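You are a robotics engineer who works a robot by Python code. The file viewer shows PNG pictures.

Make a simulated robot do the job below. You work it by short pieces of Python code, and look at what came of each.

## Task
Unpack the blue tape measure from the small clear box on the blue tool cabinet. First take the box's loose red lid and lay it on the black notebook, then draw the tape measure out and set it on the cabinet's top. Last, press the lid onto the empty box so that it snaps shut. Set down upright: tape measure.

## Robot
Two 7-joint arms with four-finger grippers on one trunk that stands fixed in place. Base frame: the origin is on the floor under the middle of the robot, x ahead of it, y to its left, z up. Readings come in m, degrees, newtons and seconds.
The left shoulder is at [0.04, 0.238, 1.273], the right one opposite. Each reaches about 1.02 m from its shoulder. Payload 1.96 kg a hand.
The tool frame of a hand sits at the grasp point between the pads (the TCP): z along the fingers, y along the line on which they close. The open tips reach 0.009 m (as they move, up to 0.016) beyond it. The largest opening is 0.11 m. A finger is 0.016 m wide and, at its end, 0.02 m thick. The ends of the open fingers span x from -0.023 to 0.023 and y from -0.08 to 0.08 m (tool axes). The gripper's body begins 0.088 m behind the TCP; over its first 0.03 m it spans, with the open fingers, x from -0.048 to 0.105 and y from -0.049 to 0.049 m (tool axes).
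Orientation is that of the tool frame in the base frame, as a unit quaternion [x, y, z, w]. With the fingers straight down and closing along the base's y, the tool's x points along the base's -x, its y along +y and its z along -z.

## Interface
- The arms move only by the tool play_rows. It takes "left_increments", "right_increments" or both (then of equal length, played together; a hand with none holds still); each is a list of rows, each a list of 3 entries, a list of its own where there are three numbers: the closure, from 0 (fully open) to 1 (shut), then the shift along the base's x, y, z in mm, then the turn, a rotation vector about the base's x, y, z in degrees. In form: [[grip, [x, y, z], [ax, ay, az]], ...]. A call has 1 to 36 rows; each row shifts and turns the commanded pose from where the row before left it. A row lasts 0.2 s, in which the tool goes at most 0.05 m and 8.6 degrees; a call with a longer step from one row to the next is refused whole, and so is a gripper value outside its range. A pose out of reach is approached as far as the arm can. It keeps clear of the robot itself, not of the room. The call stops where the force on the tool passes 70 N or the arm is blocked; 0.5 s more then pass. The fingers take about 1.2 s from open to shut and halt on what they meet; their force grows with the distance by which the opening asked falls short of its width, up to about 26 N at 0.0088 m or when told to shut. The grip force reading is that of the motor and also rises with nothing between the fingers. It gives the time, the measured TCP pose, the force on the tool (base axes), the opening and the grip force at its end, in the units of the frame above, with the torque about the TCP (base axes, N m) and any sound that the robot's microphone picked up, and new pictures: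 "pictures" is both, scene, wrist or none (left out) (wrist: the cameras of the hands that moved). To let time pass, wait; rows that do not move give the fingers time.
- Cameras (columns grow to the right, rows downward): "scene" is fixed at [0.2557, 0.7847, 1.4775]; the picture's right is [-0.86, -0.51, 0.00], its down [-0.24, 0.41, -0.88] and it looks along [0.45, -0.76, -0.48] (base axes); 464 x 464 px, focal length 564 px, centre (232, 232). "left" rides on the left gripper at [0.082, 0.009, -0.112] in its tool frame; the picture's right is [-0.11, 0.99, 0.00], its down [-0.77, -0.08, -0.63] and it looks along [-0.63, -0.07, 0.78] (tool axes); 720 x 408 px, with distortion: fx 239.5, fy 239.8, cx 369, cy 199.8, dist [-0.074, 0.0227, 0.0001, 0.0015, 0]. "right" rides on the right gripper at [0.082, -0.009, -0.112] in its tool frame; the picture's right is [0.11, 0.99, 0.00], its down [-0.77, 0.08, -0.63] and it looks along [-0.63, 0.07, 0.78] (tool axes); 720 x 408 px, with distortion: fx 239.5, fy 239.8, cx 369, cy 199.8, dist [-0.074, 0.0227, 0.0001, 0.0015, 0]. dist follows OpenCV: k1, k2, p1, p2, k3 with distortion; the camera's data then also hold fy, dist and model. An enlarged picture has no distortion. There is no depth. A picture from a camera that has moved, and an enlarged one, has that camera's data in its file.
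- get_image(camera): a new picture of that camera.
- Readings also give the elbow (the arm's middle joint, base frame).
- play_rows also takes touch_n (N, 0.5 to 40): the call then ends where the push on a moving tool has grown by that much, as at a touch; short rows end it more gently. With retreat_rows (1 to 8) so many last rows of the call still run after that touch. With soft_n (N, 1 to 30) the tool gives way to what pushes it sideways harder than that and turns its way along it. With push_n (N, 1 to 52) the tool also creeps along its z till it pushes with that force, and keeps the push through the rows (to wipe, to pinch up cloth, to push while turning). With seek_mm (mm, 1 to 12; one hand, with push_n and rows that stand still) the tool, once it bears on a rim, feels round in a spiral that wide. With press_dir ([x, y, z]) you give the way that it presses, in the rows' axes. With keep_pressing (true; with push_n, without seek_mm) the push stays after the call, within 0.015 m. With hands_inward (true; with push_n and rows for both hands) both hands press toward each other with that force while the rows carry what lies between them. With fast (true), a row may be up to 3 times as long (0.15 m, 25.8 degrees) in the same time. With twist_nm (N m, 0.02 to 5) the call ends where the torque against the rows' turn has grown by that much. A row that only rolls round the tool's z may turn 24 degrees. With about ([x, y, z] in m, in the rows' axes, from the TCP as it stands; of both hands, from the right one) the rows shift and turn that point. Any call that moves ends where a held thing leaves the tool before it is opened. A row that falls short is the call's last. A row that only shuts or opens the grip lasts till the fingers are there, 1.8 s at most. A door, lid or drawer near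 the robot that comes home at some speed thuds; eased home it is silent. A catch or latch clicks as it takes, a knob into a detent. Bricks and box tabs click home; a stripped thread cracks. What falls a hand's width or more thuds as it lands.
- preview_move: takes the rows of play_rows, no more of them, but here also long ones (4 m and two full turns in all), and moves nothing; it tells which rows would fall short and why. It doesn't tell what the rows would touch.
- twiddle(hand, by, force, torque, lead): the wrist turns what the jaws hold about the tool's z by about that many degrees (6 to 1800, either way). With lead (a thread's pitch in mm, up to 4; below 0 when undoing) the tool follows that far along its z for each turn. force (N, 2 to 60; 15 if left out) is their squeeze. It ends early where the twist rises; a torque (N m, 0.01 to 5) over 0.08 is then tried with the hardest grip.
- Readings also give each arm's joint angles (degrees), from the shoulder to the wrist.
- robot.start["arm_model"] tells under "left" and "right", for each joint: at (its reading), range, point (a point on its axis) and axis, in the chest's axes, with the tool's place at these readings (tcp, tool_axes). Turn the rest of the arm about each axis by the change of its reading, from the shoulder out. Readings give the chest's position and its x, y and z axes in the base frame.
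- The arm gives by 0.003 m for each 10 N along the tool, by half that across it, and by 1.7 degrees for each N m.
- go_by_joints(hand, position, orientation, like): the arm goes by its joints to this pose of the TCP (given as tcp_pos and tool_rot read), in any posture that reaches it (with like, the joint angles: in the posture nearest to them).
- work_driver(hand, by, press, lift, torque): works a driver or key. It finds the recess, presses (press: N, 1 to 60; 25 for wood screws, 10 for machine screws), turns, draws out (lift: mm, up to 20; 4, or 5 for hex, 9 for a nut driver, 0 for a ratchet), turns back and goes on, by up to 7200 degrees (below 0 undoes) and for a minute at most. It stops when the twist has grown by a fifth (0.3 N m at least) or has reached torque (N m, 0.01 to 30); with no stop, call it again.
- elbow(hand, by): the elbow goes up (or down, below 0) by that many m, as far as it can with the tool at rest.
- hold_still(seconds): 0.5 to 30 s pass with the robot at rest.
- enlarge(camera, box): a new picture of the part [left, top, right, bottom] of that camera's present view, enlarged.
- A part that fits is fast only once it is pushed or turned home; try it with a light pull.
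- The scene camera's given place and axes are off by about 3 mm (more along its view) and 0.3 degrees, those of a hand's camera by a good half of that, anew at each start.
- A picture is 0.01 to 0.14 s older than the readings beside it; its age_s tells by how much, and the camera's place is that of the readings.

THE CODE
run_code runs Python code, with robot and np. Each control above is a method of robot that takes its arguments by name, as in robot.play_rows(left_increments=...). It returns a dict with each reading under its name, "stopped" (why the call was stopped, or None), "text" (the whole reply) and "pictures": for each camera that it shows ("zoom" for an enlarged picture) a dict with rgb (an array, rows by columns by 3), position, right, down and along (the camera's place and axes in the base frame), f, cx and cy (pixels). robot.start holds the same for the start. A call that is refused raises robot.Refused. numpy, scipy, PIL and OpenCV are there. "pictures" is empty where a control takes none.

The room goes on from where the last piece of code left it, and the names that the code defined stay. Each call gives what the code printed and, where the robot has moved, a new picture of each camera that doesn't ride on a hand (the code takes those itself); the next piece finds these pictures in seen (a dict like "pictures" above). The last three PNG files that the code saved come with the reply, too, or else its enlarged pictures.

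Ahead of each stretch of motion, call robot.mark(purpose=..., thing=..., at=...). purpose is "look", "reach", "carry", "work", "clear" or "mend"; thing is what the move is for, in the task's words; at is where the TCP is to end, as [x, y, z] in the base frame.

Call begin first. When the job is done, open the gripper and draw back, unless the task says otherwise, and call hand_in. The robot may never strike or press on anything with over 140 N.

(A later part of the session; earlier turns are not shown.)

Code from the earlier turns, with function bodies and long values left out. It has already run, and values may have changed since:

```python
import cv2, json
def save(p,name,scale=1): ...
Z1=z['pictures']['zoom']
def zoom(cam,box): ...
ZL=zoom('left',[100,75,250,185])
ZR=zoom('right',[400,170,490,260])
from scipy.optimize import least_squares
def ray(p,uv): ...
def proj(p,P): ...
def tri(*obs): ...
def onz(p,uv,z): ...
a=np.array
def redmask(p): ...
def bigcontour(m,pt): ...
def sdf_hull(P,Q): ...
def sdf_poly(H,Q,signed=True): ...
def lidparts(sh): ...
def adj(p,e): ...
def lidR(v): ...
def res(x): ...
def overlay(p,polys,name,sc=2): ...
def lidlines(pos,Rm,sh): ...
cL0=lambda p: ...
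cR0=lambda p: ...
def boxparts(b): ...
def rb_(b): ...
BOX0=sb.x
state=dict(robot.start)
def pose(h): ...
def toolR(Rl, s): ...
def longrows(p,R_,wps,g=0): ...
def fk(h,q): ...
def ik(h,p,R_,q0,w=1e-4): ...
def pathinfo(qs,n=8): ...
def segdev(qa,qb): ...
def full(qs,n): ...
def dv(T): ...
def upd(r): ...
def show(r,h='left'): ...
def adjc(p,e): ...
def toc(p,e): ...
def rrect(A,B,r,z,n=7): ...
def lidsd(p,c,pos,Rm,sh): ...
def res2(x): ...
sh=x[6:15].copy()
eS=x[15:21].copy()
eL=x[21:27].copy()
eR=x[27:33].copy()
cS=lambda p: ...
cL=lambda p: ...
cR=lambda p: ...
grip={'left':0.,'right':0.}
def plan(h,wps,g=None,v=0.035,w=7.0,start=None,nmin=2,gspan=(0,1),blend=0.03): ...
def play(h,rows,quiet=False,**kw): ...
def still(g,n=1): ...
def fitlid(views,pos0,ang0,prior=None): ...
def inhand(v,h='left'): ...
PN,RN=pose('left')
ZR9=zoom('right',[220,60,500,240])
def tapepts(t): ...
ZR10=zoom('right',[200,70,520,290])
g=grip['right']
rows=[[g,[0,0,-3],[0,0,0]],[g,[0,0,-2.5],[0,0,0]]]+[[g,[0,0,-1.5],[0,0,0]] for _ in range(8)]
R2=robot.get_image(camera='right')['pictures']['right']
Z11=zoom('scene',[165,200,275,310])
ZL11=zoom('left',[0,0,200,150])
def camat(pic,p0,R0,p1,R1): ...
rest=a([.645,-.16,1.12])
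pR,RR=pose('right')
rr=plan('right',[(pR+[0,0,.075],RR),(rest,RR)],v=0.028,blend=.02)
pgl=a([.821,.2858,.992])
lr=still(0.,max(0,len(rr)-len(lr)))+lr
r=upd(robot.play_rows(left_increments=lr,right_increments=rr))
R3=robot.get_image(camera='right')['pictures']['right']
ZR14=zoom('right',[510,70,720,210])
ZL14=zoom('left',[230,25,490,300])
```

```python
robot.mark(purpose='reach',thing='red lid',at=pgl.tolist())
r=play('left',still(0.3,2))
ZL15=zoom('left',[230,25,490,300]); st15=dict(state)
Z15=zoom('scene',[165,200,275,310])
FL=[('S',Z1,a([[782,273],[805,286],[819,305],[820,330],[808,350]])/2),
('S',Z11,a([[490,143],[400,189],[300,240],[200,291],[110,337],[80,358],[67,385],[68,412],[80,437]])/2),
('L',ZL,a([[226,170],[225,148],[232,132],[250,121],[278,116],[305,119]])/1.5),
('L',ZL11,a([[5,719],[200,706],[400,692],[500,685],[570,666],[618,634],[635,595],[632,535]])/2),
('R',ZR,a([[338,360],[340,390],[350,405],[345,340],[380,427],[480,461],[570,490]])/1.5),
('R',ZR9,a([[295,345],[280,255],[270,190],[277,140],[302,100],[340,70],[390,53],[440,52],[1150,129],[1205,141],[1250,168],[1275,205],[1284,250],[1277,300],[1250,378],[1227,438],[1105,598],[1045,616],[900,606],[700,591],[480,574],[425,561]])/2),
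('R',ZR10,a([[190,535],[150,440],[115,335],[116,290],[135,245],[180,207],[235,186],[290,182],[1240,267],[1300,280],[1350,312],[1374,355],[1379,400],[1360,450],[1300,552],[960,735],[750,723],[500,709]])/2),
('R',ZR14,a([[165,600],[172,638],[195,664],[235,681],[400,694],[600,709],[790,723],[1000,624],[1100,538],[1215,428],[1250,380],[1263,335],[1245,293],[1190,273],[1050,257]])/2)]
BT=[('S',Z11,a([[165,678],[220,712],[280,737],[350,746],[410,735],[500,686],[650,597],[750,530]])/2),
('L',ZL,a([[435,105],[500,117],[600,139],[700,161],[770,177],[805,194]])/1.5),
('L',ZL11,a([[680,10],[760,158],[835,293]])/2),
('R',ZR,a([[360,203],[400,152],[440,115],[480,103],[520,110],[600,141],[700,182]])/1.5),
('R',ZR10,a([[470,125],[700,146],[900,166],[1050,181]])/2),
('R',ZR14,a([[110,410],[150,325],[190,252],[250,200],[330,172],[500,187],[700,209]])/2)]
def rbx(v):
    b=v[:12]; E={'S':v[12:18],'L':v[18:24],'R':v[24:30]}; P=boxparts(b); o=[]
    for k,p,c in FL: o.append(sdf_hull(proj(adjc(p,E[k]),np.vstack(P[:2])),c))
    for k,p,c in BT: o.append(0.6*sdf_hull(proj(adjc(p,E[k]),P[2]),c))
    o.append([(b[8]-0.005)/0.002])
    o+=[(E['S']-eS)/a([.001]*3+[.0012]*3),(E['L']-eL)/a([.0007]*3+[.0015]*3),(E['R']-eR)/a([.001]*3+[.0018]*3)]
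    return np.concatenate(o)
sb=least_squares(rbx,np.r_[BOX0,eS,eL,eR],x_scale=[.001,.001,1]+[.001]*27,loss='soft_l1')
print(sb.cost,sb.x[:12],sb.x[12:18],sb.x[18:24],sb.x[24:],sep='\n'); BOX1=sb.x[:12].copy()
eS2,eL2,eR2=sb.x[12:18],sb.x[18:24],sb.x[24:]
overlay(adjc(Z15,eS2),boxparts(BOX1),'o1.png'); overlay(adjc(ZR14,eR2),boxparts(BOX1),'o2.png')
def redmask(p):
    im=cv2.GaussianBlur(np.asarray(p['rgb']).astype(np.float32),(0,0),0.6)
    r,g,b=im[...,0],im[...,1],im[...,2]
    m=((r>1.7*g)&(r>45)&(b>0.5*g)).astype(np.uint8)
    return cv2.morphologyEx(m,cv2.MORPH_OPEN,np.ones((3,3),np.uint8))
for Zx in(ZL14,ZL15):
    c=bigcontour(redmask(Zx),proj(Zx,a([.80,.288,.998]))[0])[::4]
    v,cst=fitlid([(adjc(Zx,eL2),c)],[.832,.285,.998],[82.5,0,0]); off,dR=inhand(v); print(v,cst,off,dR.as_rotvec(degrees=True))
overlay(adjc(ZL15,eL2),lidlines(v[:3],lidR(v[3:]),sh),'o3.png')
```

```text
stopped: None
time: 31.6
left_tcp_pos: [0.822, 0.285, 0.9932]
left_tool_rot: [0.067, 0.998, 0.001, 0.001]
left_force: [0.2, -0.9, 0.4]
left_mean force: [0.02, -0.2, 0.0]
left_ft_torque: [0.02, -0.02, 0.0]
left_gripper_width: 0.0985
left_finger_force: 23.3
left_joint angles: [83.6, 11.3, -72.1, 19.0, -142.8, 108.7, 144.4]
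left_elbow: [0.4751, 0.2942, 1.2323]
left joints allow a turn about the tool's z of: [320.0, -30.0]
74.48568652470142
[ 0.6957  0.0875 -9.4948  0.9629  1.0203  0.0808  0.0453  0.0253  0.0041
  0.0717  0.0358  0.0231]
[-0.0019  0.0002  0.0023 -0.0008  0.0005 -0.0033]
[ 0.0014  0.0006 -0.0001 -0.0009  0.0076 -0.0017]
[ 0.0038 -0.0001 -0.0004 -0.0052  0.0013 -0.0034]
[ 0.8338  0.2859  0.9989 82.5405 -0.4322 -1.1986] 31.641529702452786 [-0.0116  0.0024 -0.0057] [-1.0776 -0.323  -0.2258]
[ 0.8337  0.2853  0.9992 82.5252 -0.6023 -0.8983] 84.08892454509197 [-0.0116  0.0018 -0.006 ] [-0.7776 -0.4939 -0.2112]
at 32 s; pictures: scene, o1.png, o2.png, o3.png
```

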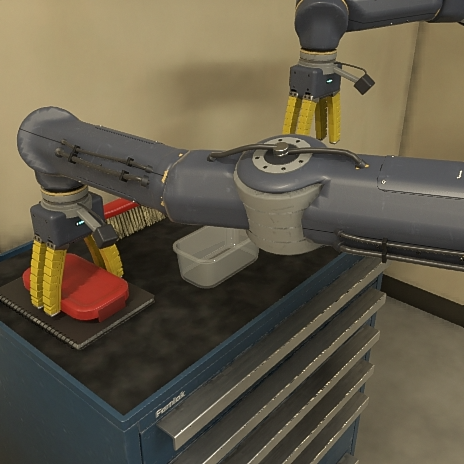

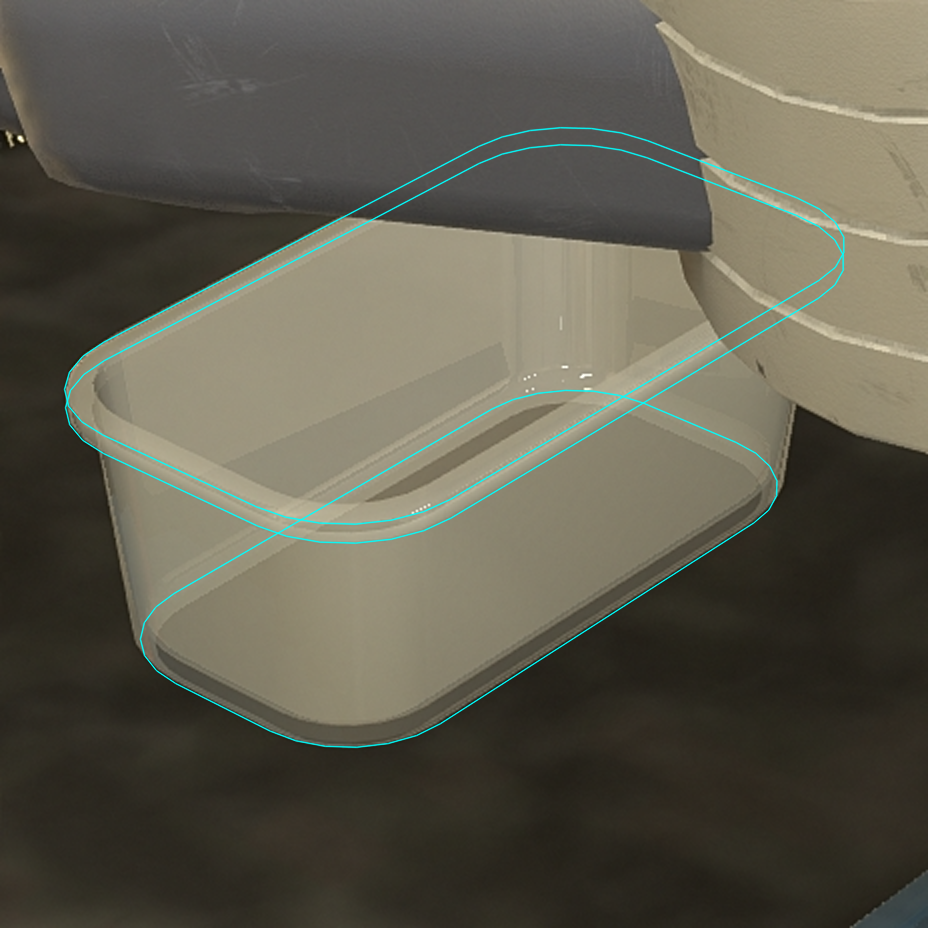

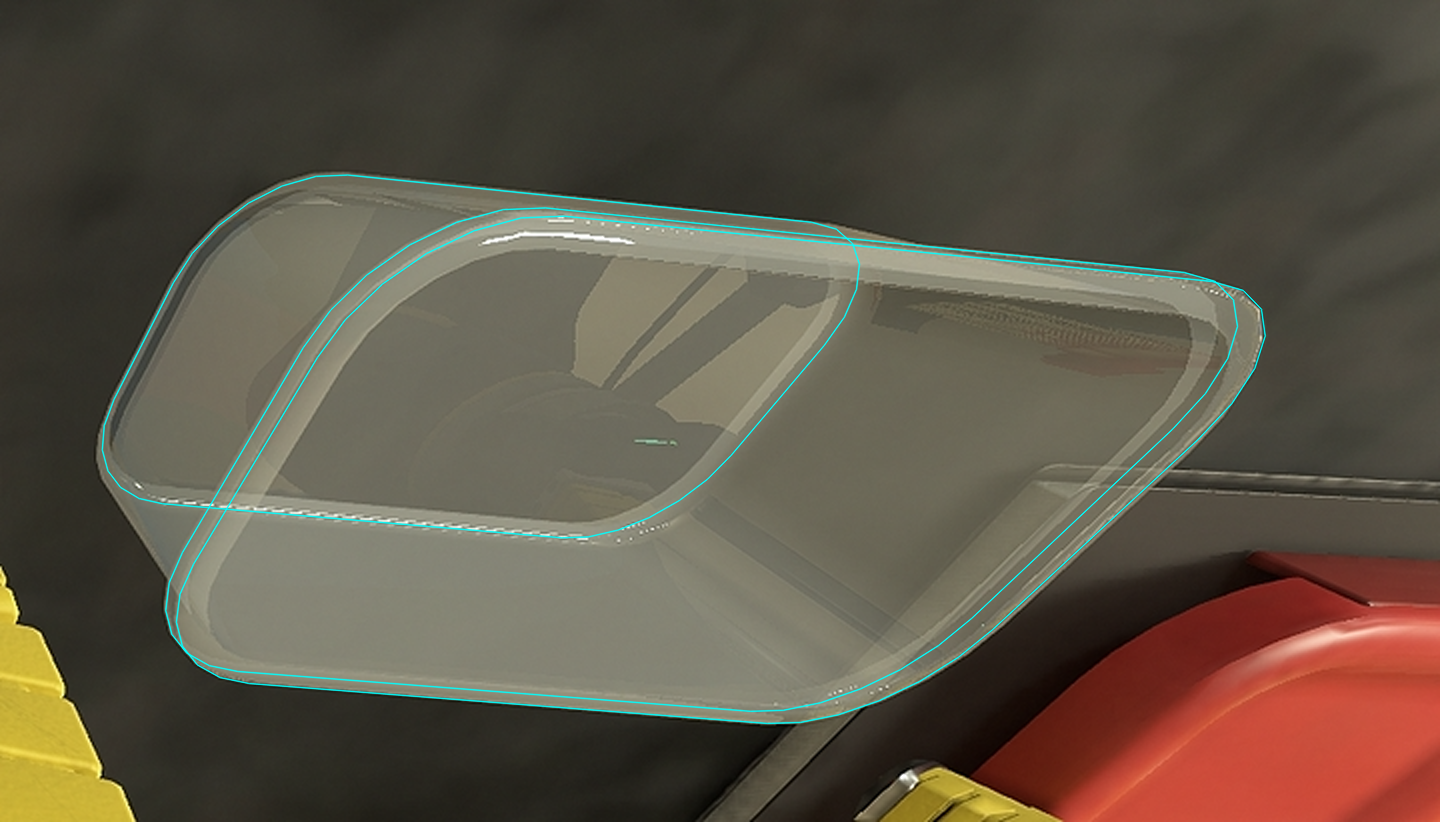

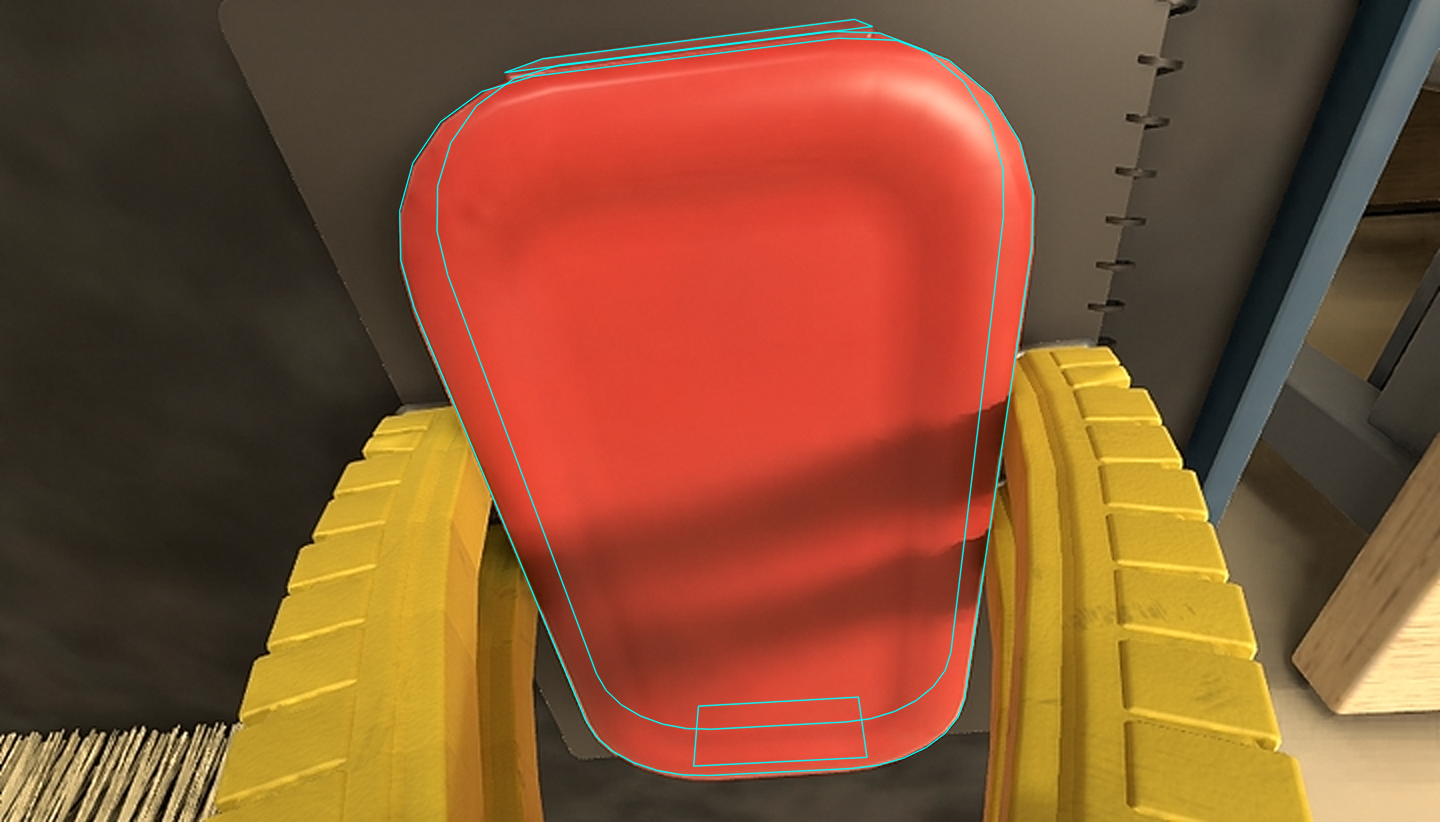

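```python
B=toolR(lidR([-9.6,0,0]),1)
hov=a([.697,.0963,1.051])
robot.mark(purpose='carry',thing='red lid',at=[.697,.0963,1.022])
p,R_=pose('left')
rows=plan('left',[(p+[-.006,0,.055],R_),(a([.703,.105,1.088]),B),(hov,B)],v=0.033,w=7.5,blend=0.02)
print(len(rows),robot.preview_move(left_increments=rows)['text'])
r=play('left',rows)
ZL16=zoom('left',[230,25,490,300]); save(ZL16,'zl.png',1.5)
ZR16=zoom('right',[510,70,720,230]); save(ZR16,'zr.png',2)
Z16=zoom('scene',[155,190,265,300]); save(Z16,'z.png',2)
print(ZR16['position'],ZR14['position'],ZR16['along'],ZR14['along'])
```

```text
17 every row is in reach
stopped: None
time: 35.5
left_tcp_pos: [0.6966, 0.0966, 1.0497]
left_tool_rot: [0.763, 0.646, 0.002, 0.0]
left_force: [-0.4, -0.1, -0.4]
left_ft_torque: [0.03, -0.02, -0.01]
left_gripper_width: 0.0985
left_finger_force: 23.0
left_joint angles: [87.1, 19.2, -83.8, 73.4, -132.9, 115.7, 96.0]
left_elbow: [0.4668, 0.3494, 1.2545]
left joints allow a turn about the tool's z of: [270.0, -90.0]
[ 0.5615 -0.1555  1.2339] [ 0.5612 -0.1554  1.234 ] [ 0.6313 -0.0469 -0.7742] [ 0.6316 -0.0465 -0.774 ]
at 35 s; pictures: scene, zl.png, zr.png, z.png
```

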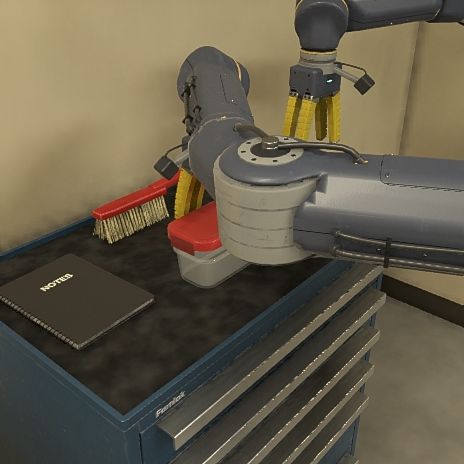

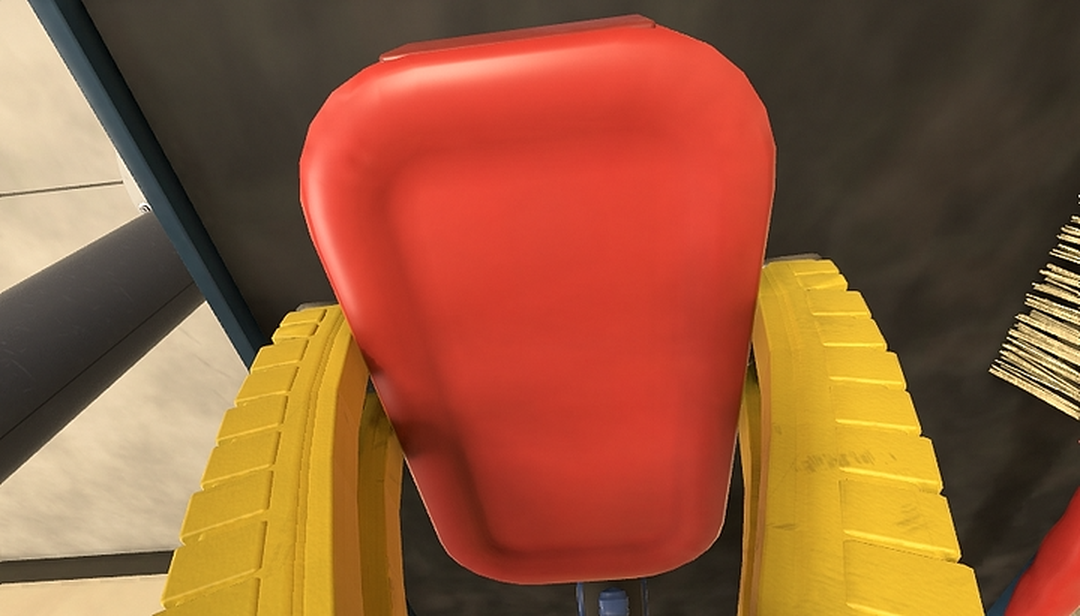

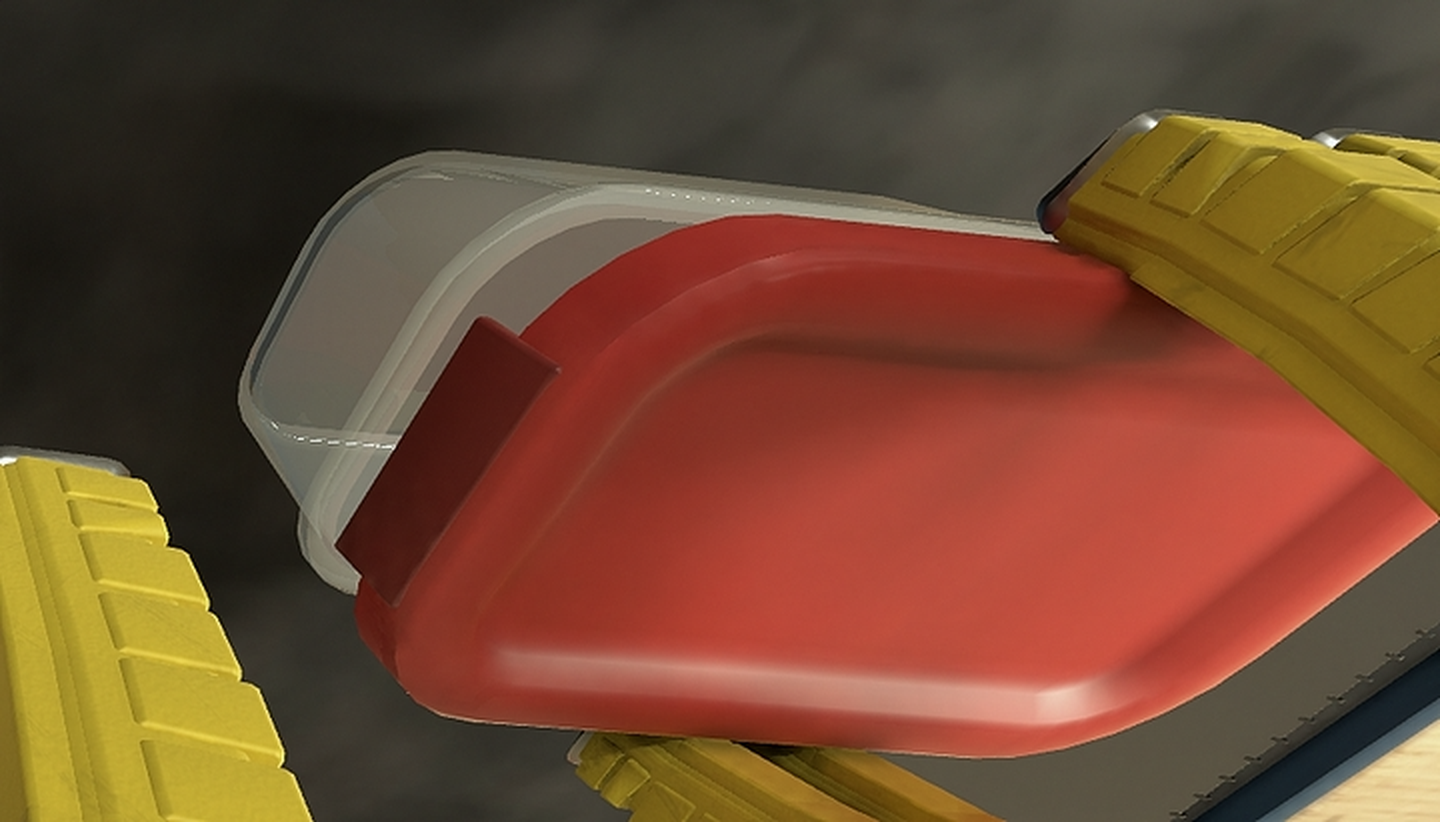

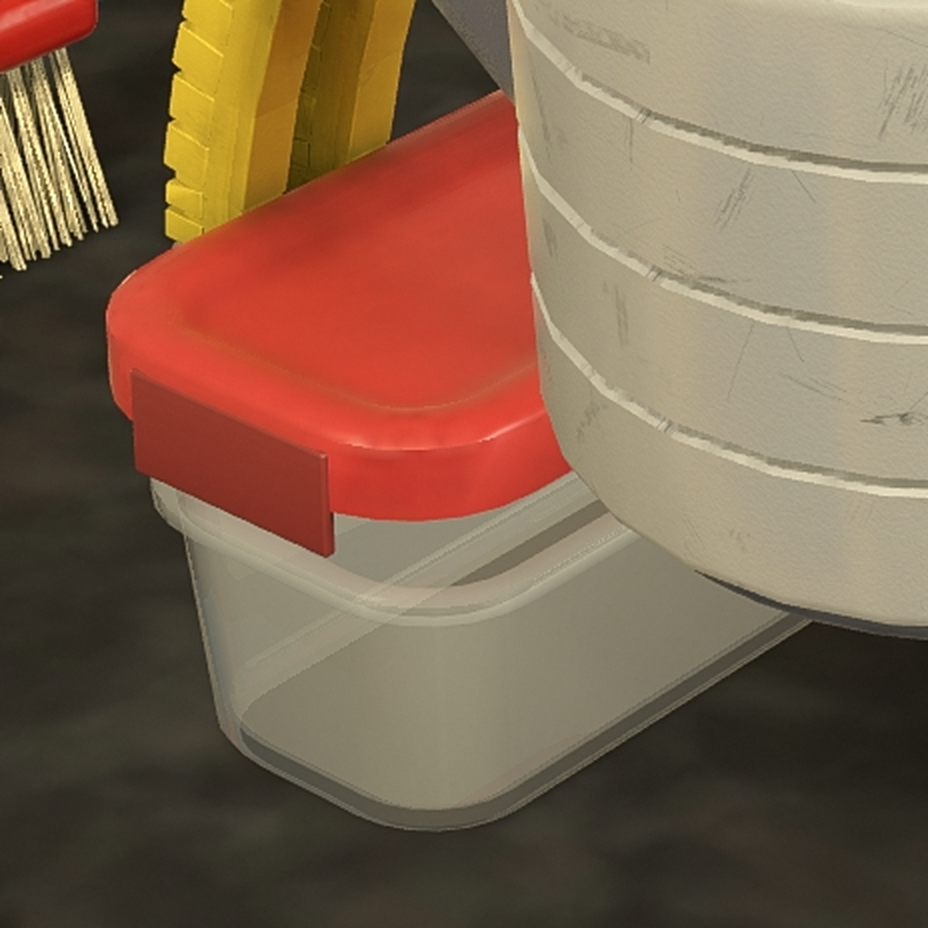

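```python
cA=bigcontour(redmask(Z16),(150,160)); cA=cA[cA[:,0]<248][::3]
cB=bigcontour(redmask(ZR16),(400,250)); cB=cB[~((cB[:,0]>520)&(cB[:,1]<270))&(cB[:,0]<712)][::4]
cC=bigcontour(redmask(ZL16),(360,200))[::5]
FL2=[f for f in FL if f[0]=='S']+[('R14',ZR14,FL[-1][2]),('R16',ZR16,a([[298,525],[303,556],[322,579],[350,593],[1000,218]])/2),('S',Z16,a([[151,490],[163,518]])/2)]
BT2=[BT[0],('R14',ZR14,BT[-1][2]),('R16',ZR16,a([[250,360],[285,288],[320,222],[375,174],[440,150],[600,165],[800,186]])/2)]
def rel(v):
    b=v[:12]; l=v[12:18]; E={'S':v[18:24],'R14':v[24:30],'R16':v[24:30]+v[30:36],'L':v[36:42]}; s_=v[42:51]
    P=boxparts(b); o=[]
    for k,p,c in FL2: o.append(1.5*sdf_hull(proj(adjc(p,E[k]),np.vstack(P[:2])),c))
    for k,p,c in BT2: o.append(0.8*sdf_hull(proj(adjc(p,E[k]),P[2]),c))
    Rm=lidR(l[3:])
    for k,p,c,w in(('S',Z16,cA,.7),('R16',ZR16,cB,.4),('L',ZL16,cC,.3)): o.append(w*lidsd(adjc(p,E[k]),c,l[:3],Rm,s_))
    A,B_,r_,h,bev,tw,tt,tb,tk=s_
    for k,p,q,uv in[('S',Z16,[-tw,A+tk,-tt],[324,455]),('S',Z16,[tw,A+tk,-tt],[132,370]),('R16',ZR16,[-tw,-A-tk,-tt],[557,370])]:
        o.append(proj(adjc(p,E[k]),a(q)@Rm.T+l[:3])[0]-a(uv)/2)
    o+=[(b[5:]-BOX1[5:])/0.0004,[(b[4]-b[3]-BOX1[4]+BOX1[3])/0.0005],(s_-sh)/0.0003,(E['S']-eS)/a([.002]*3+[.003]*3),(E['R14']-eR)/a([.002]*3+[.004]*3),v[30:36]/a([.0003]*3+[.0005]*3),(E['L']-eL)/a([.001]*3+[.003]*3)]
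    return np.concatenate(o)
sr=least_squares(rel,np.r_[BOX1,.695,.085,1.056,-9.6,0,0,eS,eR,np.zeros(6),eL,sh],x_scale=[.001,.001,1]+[.001]*12+[1]*3+[.001]*33,loss='soft_l1')
v=sr.x; print(sr.cost,v[:12],v[12:18],v[18:24],v[24:30],v[36:42],v[42:],sep='\n')
print('lid - box (mm)',(v[12:14]-v[:2])*1000,(v[14]-v[4])*1000,'yaw',v[15]-v[2])
REL=v.copy()
ll=lidlines(v[12:15],lidR(v[15:18]),v[42:])+boxparts(v[:12])
overlay(adjc(Z16,v[18:24]),ll,'o1.png'); overlay(adjc(ZR16,v[24:30]+v[30:36]),ll,'o2.png')
```

```text
116.67872923265219
[ 0.6937  0.0819 -9.71    0.961   1.0189  0.0813  0.0452  0.0256  0.004
  0.0716  0.0362  0.0232]
[ 0.6952  0.0853  1.0577 -9.434  -0.0069  0.9236]
[-0.0005  0.0007  0.0034  0.0001  0.0038 -0.003 ]
[-0.0009 -0.0015 -0.0005 -0.0009 -0.0019 -0.0016]
[ 0.0011  0.0003 -0.0007 -0.001   0.0013 -0.0019]
[0.0845 0.0487 0.0281 0.0178 0.0025 0.0252 0.0058 0.0269 0.0006]
lid - box (mm) [1.4957 3.349 ] 38.84425534262426 yaw 0.2759845008220765
at 35 s; pictures: o1.png, o2.png
```

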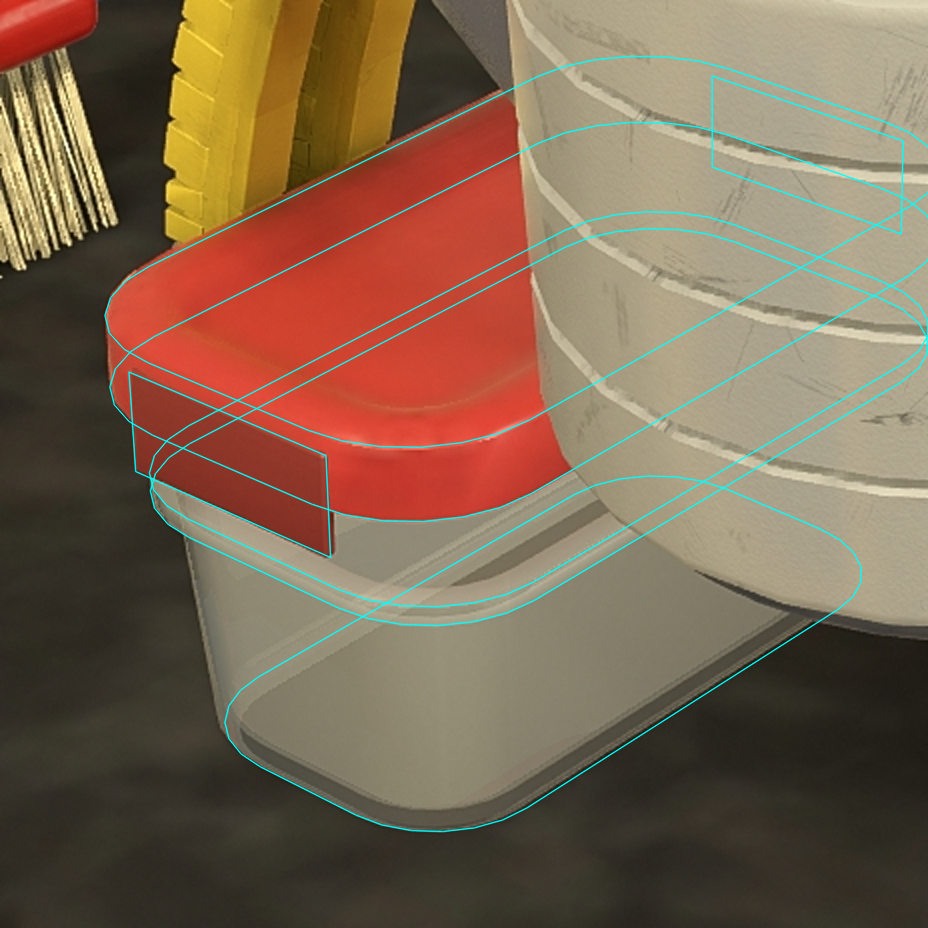

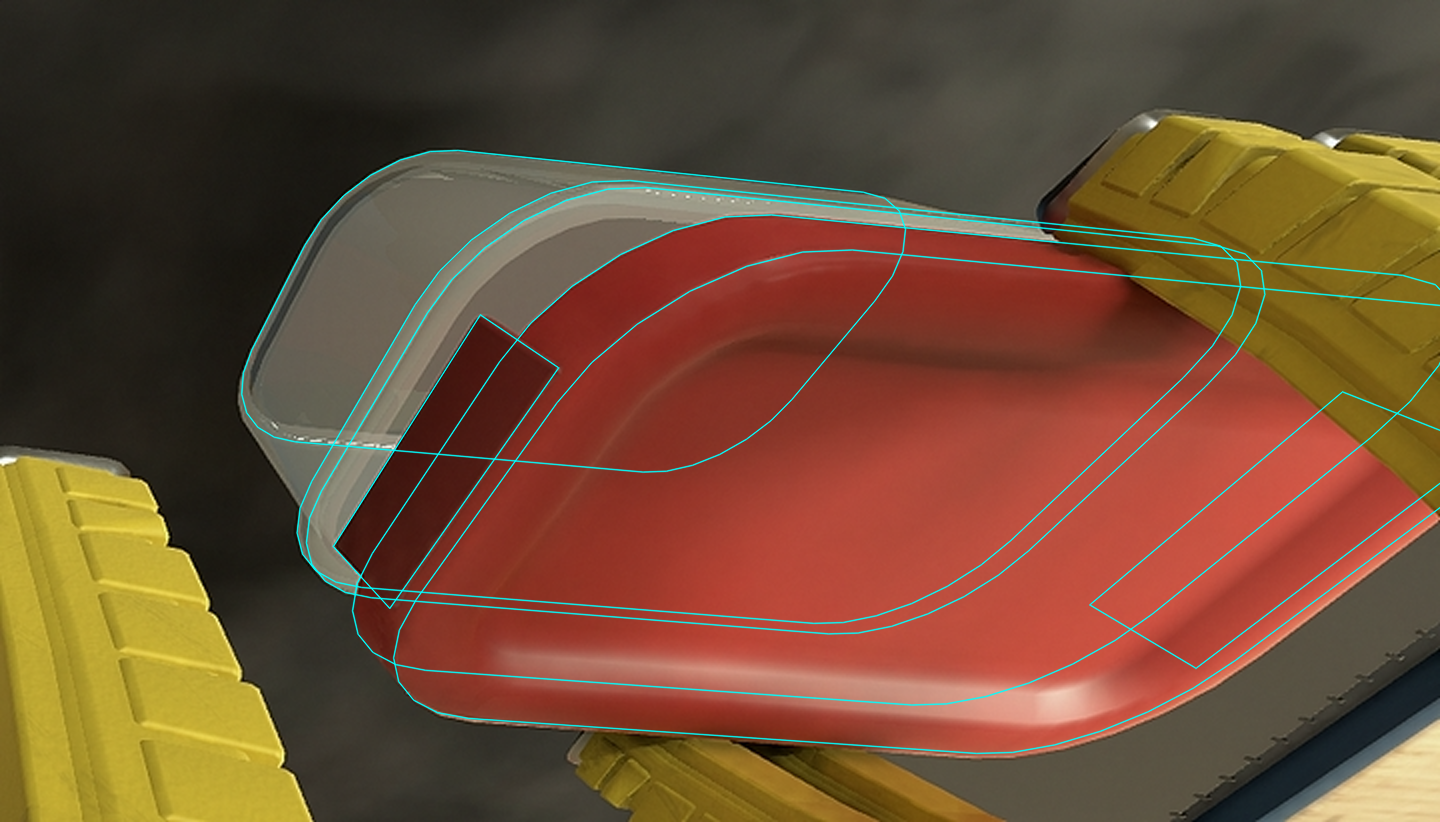

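```python
g=grip['left']; ly=lidR([-9.6,0,0])[:,1]
rv=(-0.5*ly+a([0,0,-.3]))/2
r=play('left',[[g,[-.9,-2.0,-4.5],rv.tolist()],[g,[-.6,-1.35,-4.5],rv.tolist()]])
def measure(init):
    global ZLm,ZRm,Zm
    ZLm=zoom('left',[230,25,490,300]); ZRm=zoom('right',[510,70,720,230]); Zm=zoom('scene',[155,190,265,300])
    for k in('position','right','down','along'): ZRm[k]=ZR16[k]
    pS,pR_,pL_=adjc(Zm,REL[18:24]),adjc(ZRm,REL[24:30]+REL[30:36]),adjc(ZLm,REL[36:42])
    views=[]
    for p,pt,w in((pS,init[:3]+ly*.06,.7),(pR_,init[:3]-ly*.04,.4)):
        c=bigcontour(redmask(p),proj(p,pt)[0])[::3]
        d=lidsd(p,c,init[:3],lidR(init[3:]),REL[42:]); views.append((p,c[np.abs(d)<9],w))
    f=lambda v:np.concatenate([w*lidsd(p,c,v[:3],lidR(v[3:]),REL[42:]) for p,c,w in views])
    s=least_squares(f,init,x_scale=[.001]*3+[1]*3,loss='cauchy',f_scale=.6); v=s.x
    print('lid',v,'cost',round(s.cost,1),'lid-box mm',(v[:2]-REL[:2])*1000,(v[2]-REL[4])*1000,'yaw',v[3]-REL[2])
    ll=lidlines(v[:3],lidR(v[3:]),REL[42:])+boxparts(REL[:12])
    overlay(pS,ll,'o1.png'); overlay(pR_,ll,'o2.png')
    return v
lv=measure(REL[12:18]+a([-.0015,-.0033,-.009,-.3,0,-.5]))
```

```text
stopped: None
time: 36.4
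left_tcp_pos: [0.6964, 0.0934, 1.0411]
left_tool_rot: [0.765, 0.644, 0.004, 0.004]
left_force: [-0.3, -0.2, -0.1]
left_ft_torque: [0.03, 0.04, -0.01]
left_gripper_width: 0.0985
left_finger_force: 23.4
left_joint angles: [86.2, 19.3, -83.7, 74.3, -133.3, 114.7, 96.7]
left_elbow: [0.4674, 0.3531, 1.2514]
left joints allow a turn about the tool's z of: [280.0, -90.0]
lid [ 0.6934  0.0833  1.0488 -9.733   0.0582  0.3383] cost 40.5 lid-box mm [-0.3016  1.4057] 29.965523943128236 yaw -0.02301205121716876
at 36 s; pictures: scene, o1.png, o2.png
```

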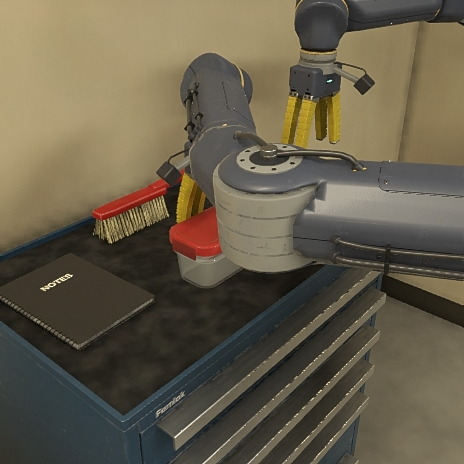

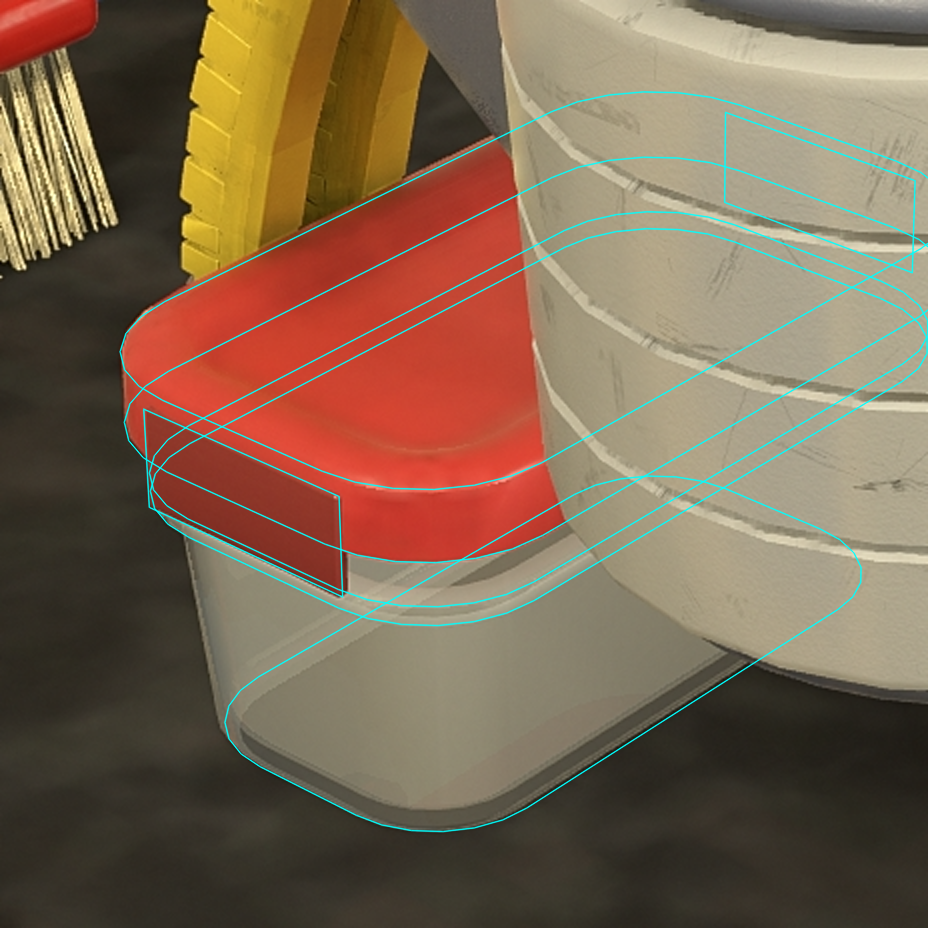

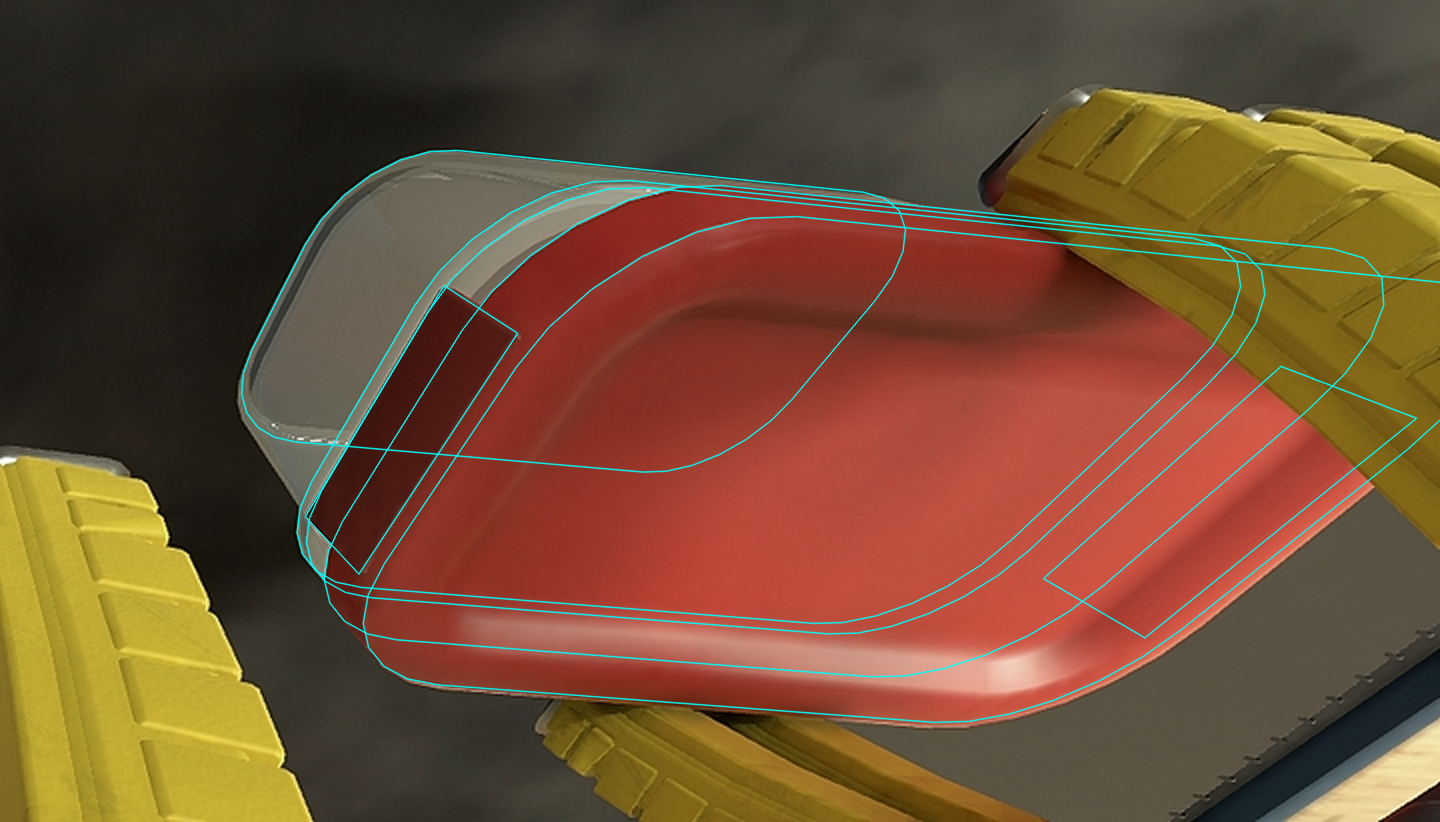

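```python
rows=[[g,[0.1,-1.2,-1.5],[0,0,0]]]+[[g,[0,0,-2.5],[0,0,0]] for _ in range(12)]
r=play('left',rows,touch_n=5)
dz=state['left_tcp_pos'][2]-1.0411
lv=measure(lv+a([0,-.0012,dz,0,0,0]))
```

```text
stopped: stopped in row 10 (left hand): the force on the tool changed by as much as was asked; the commanded pose now lies on the row's line, as far along as the tool got
time: 38.8
left_tcp_pos: [0.6959, 0.0907, 1.0249]
left_tool_rot: [0.765, 0.644, 0.007, -0.001]
left_force: [-0.3, -0.3, 0.8]
left_ft_torque: [0.07, 0.01, 0.02]
left_gripper_width: 0.0991
left_finger_force: 22.9
left_joint angles: [85.1, 18.8, -84.1, 73.8, -133.9, 113.7, 97.3]
left_elbow: [0.4655, 0.3497, 1.2413]
left joints allow a turn about the tool's z of: [280.0, -90.0]
stopped in row 10 (left hand): the force on the tool changed by as much as was asked; the commanded pose now lies on the row's line, as far along as the tool got
lid [  0.6937   0.0796   1.0333 -10.0792   3.4758   0.7367] cost 34.2 lid-box mm [-0.05   -2.3386] 14.455830845699902 yaw -0.3692000438832874
at 39 s; pictures: scene, o1.png, o2.png
```

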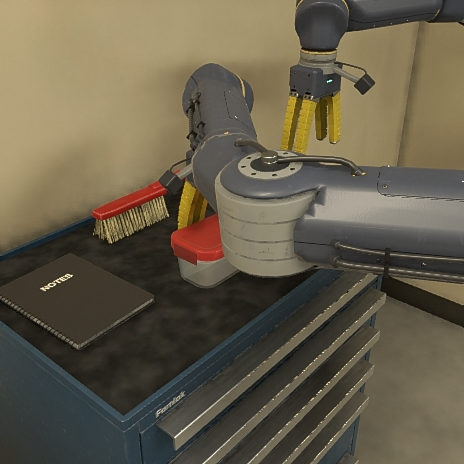

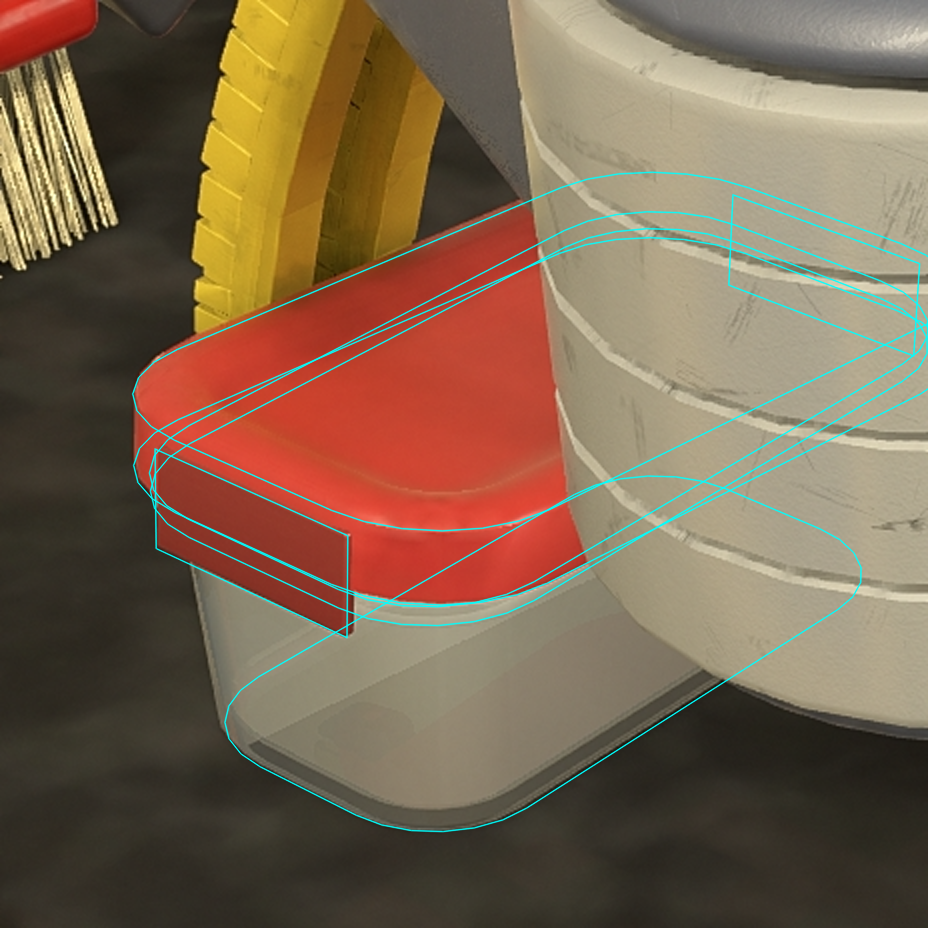

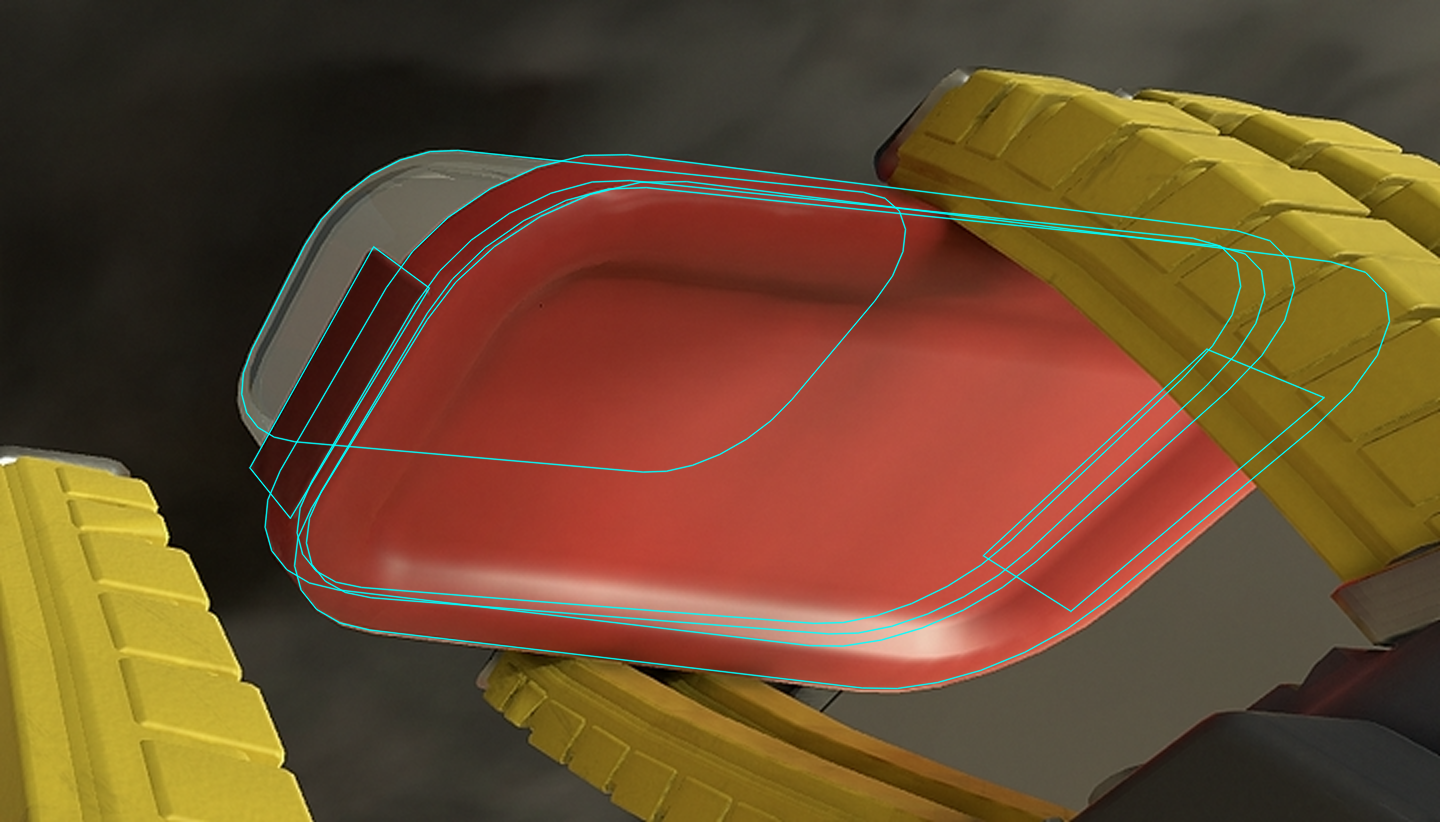

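```python
lx=lidR([-9.6,0,0])[:,0]
p,R_=pose('left')
piv=lv[:3]+lidR(lv[3:])@a([0,-.082,-.009])
ab=(piv-p)
rv=(-3.4*lx-0.5*ly+a([0,0,.3]))/4
rows=[[g,(ly*1.0).tolist(),[0,0,0]],[g,(ly*1.0).tolist(),[0,0,0]]]+[[g,[0,0,0],rv.tolist()] for _ in range(4)]
r=play('left',rows,touch_n=5,about=ab.tolist())
dz=state['left_tcp_pos'][2]-1.0249
lv=measure(np.r_[REL[:2],lv[2]+dz,-9.7,0.5,0.3])
```

```text
stopped: None
time: 40.2
left_tcp_pos: [0.6962, 0.0938, 1.02]
left_tool_rot: [0.764, 0.644, -0.015, 0.025]
left_force: [-0.9, -0.2, 1.2]
left_ft_torque: [0.0, 0.21, 0.02]
left_gripper_width: 0.0988
left_finger_force: 22.9
left_joint angles: [83.1, 20.5, -81.3, 74.7, -132.5, 111.4, 97.5]
left_elbow: [0.4621, 0.3622, 1.2268]
left joints allow a turn about the tool's z of: [280.0, -90.0]
lid [  0.6939   0.0827   1.0295 -10.0513  -0.2497   0.3366] cost 41.7 lid-box mm [0.2036 0.8088] 10.639288159157045 yaw -0.341302218476045
at 40 s; pictures: scene, o1.png, o2.png
```

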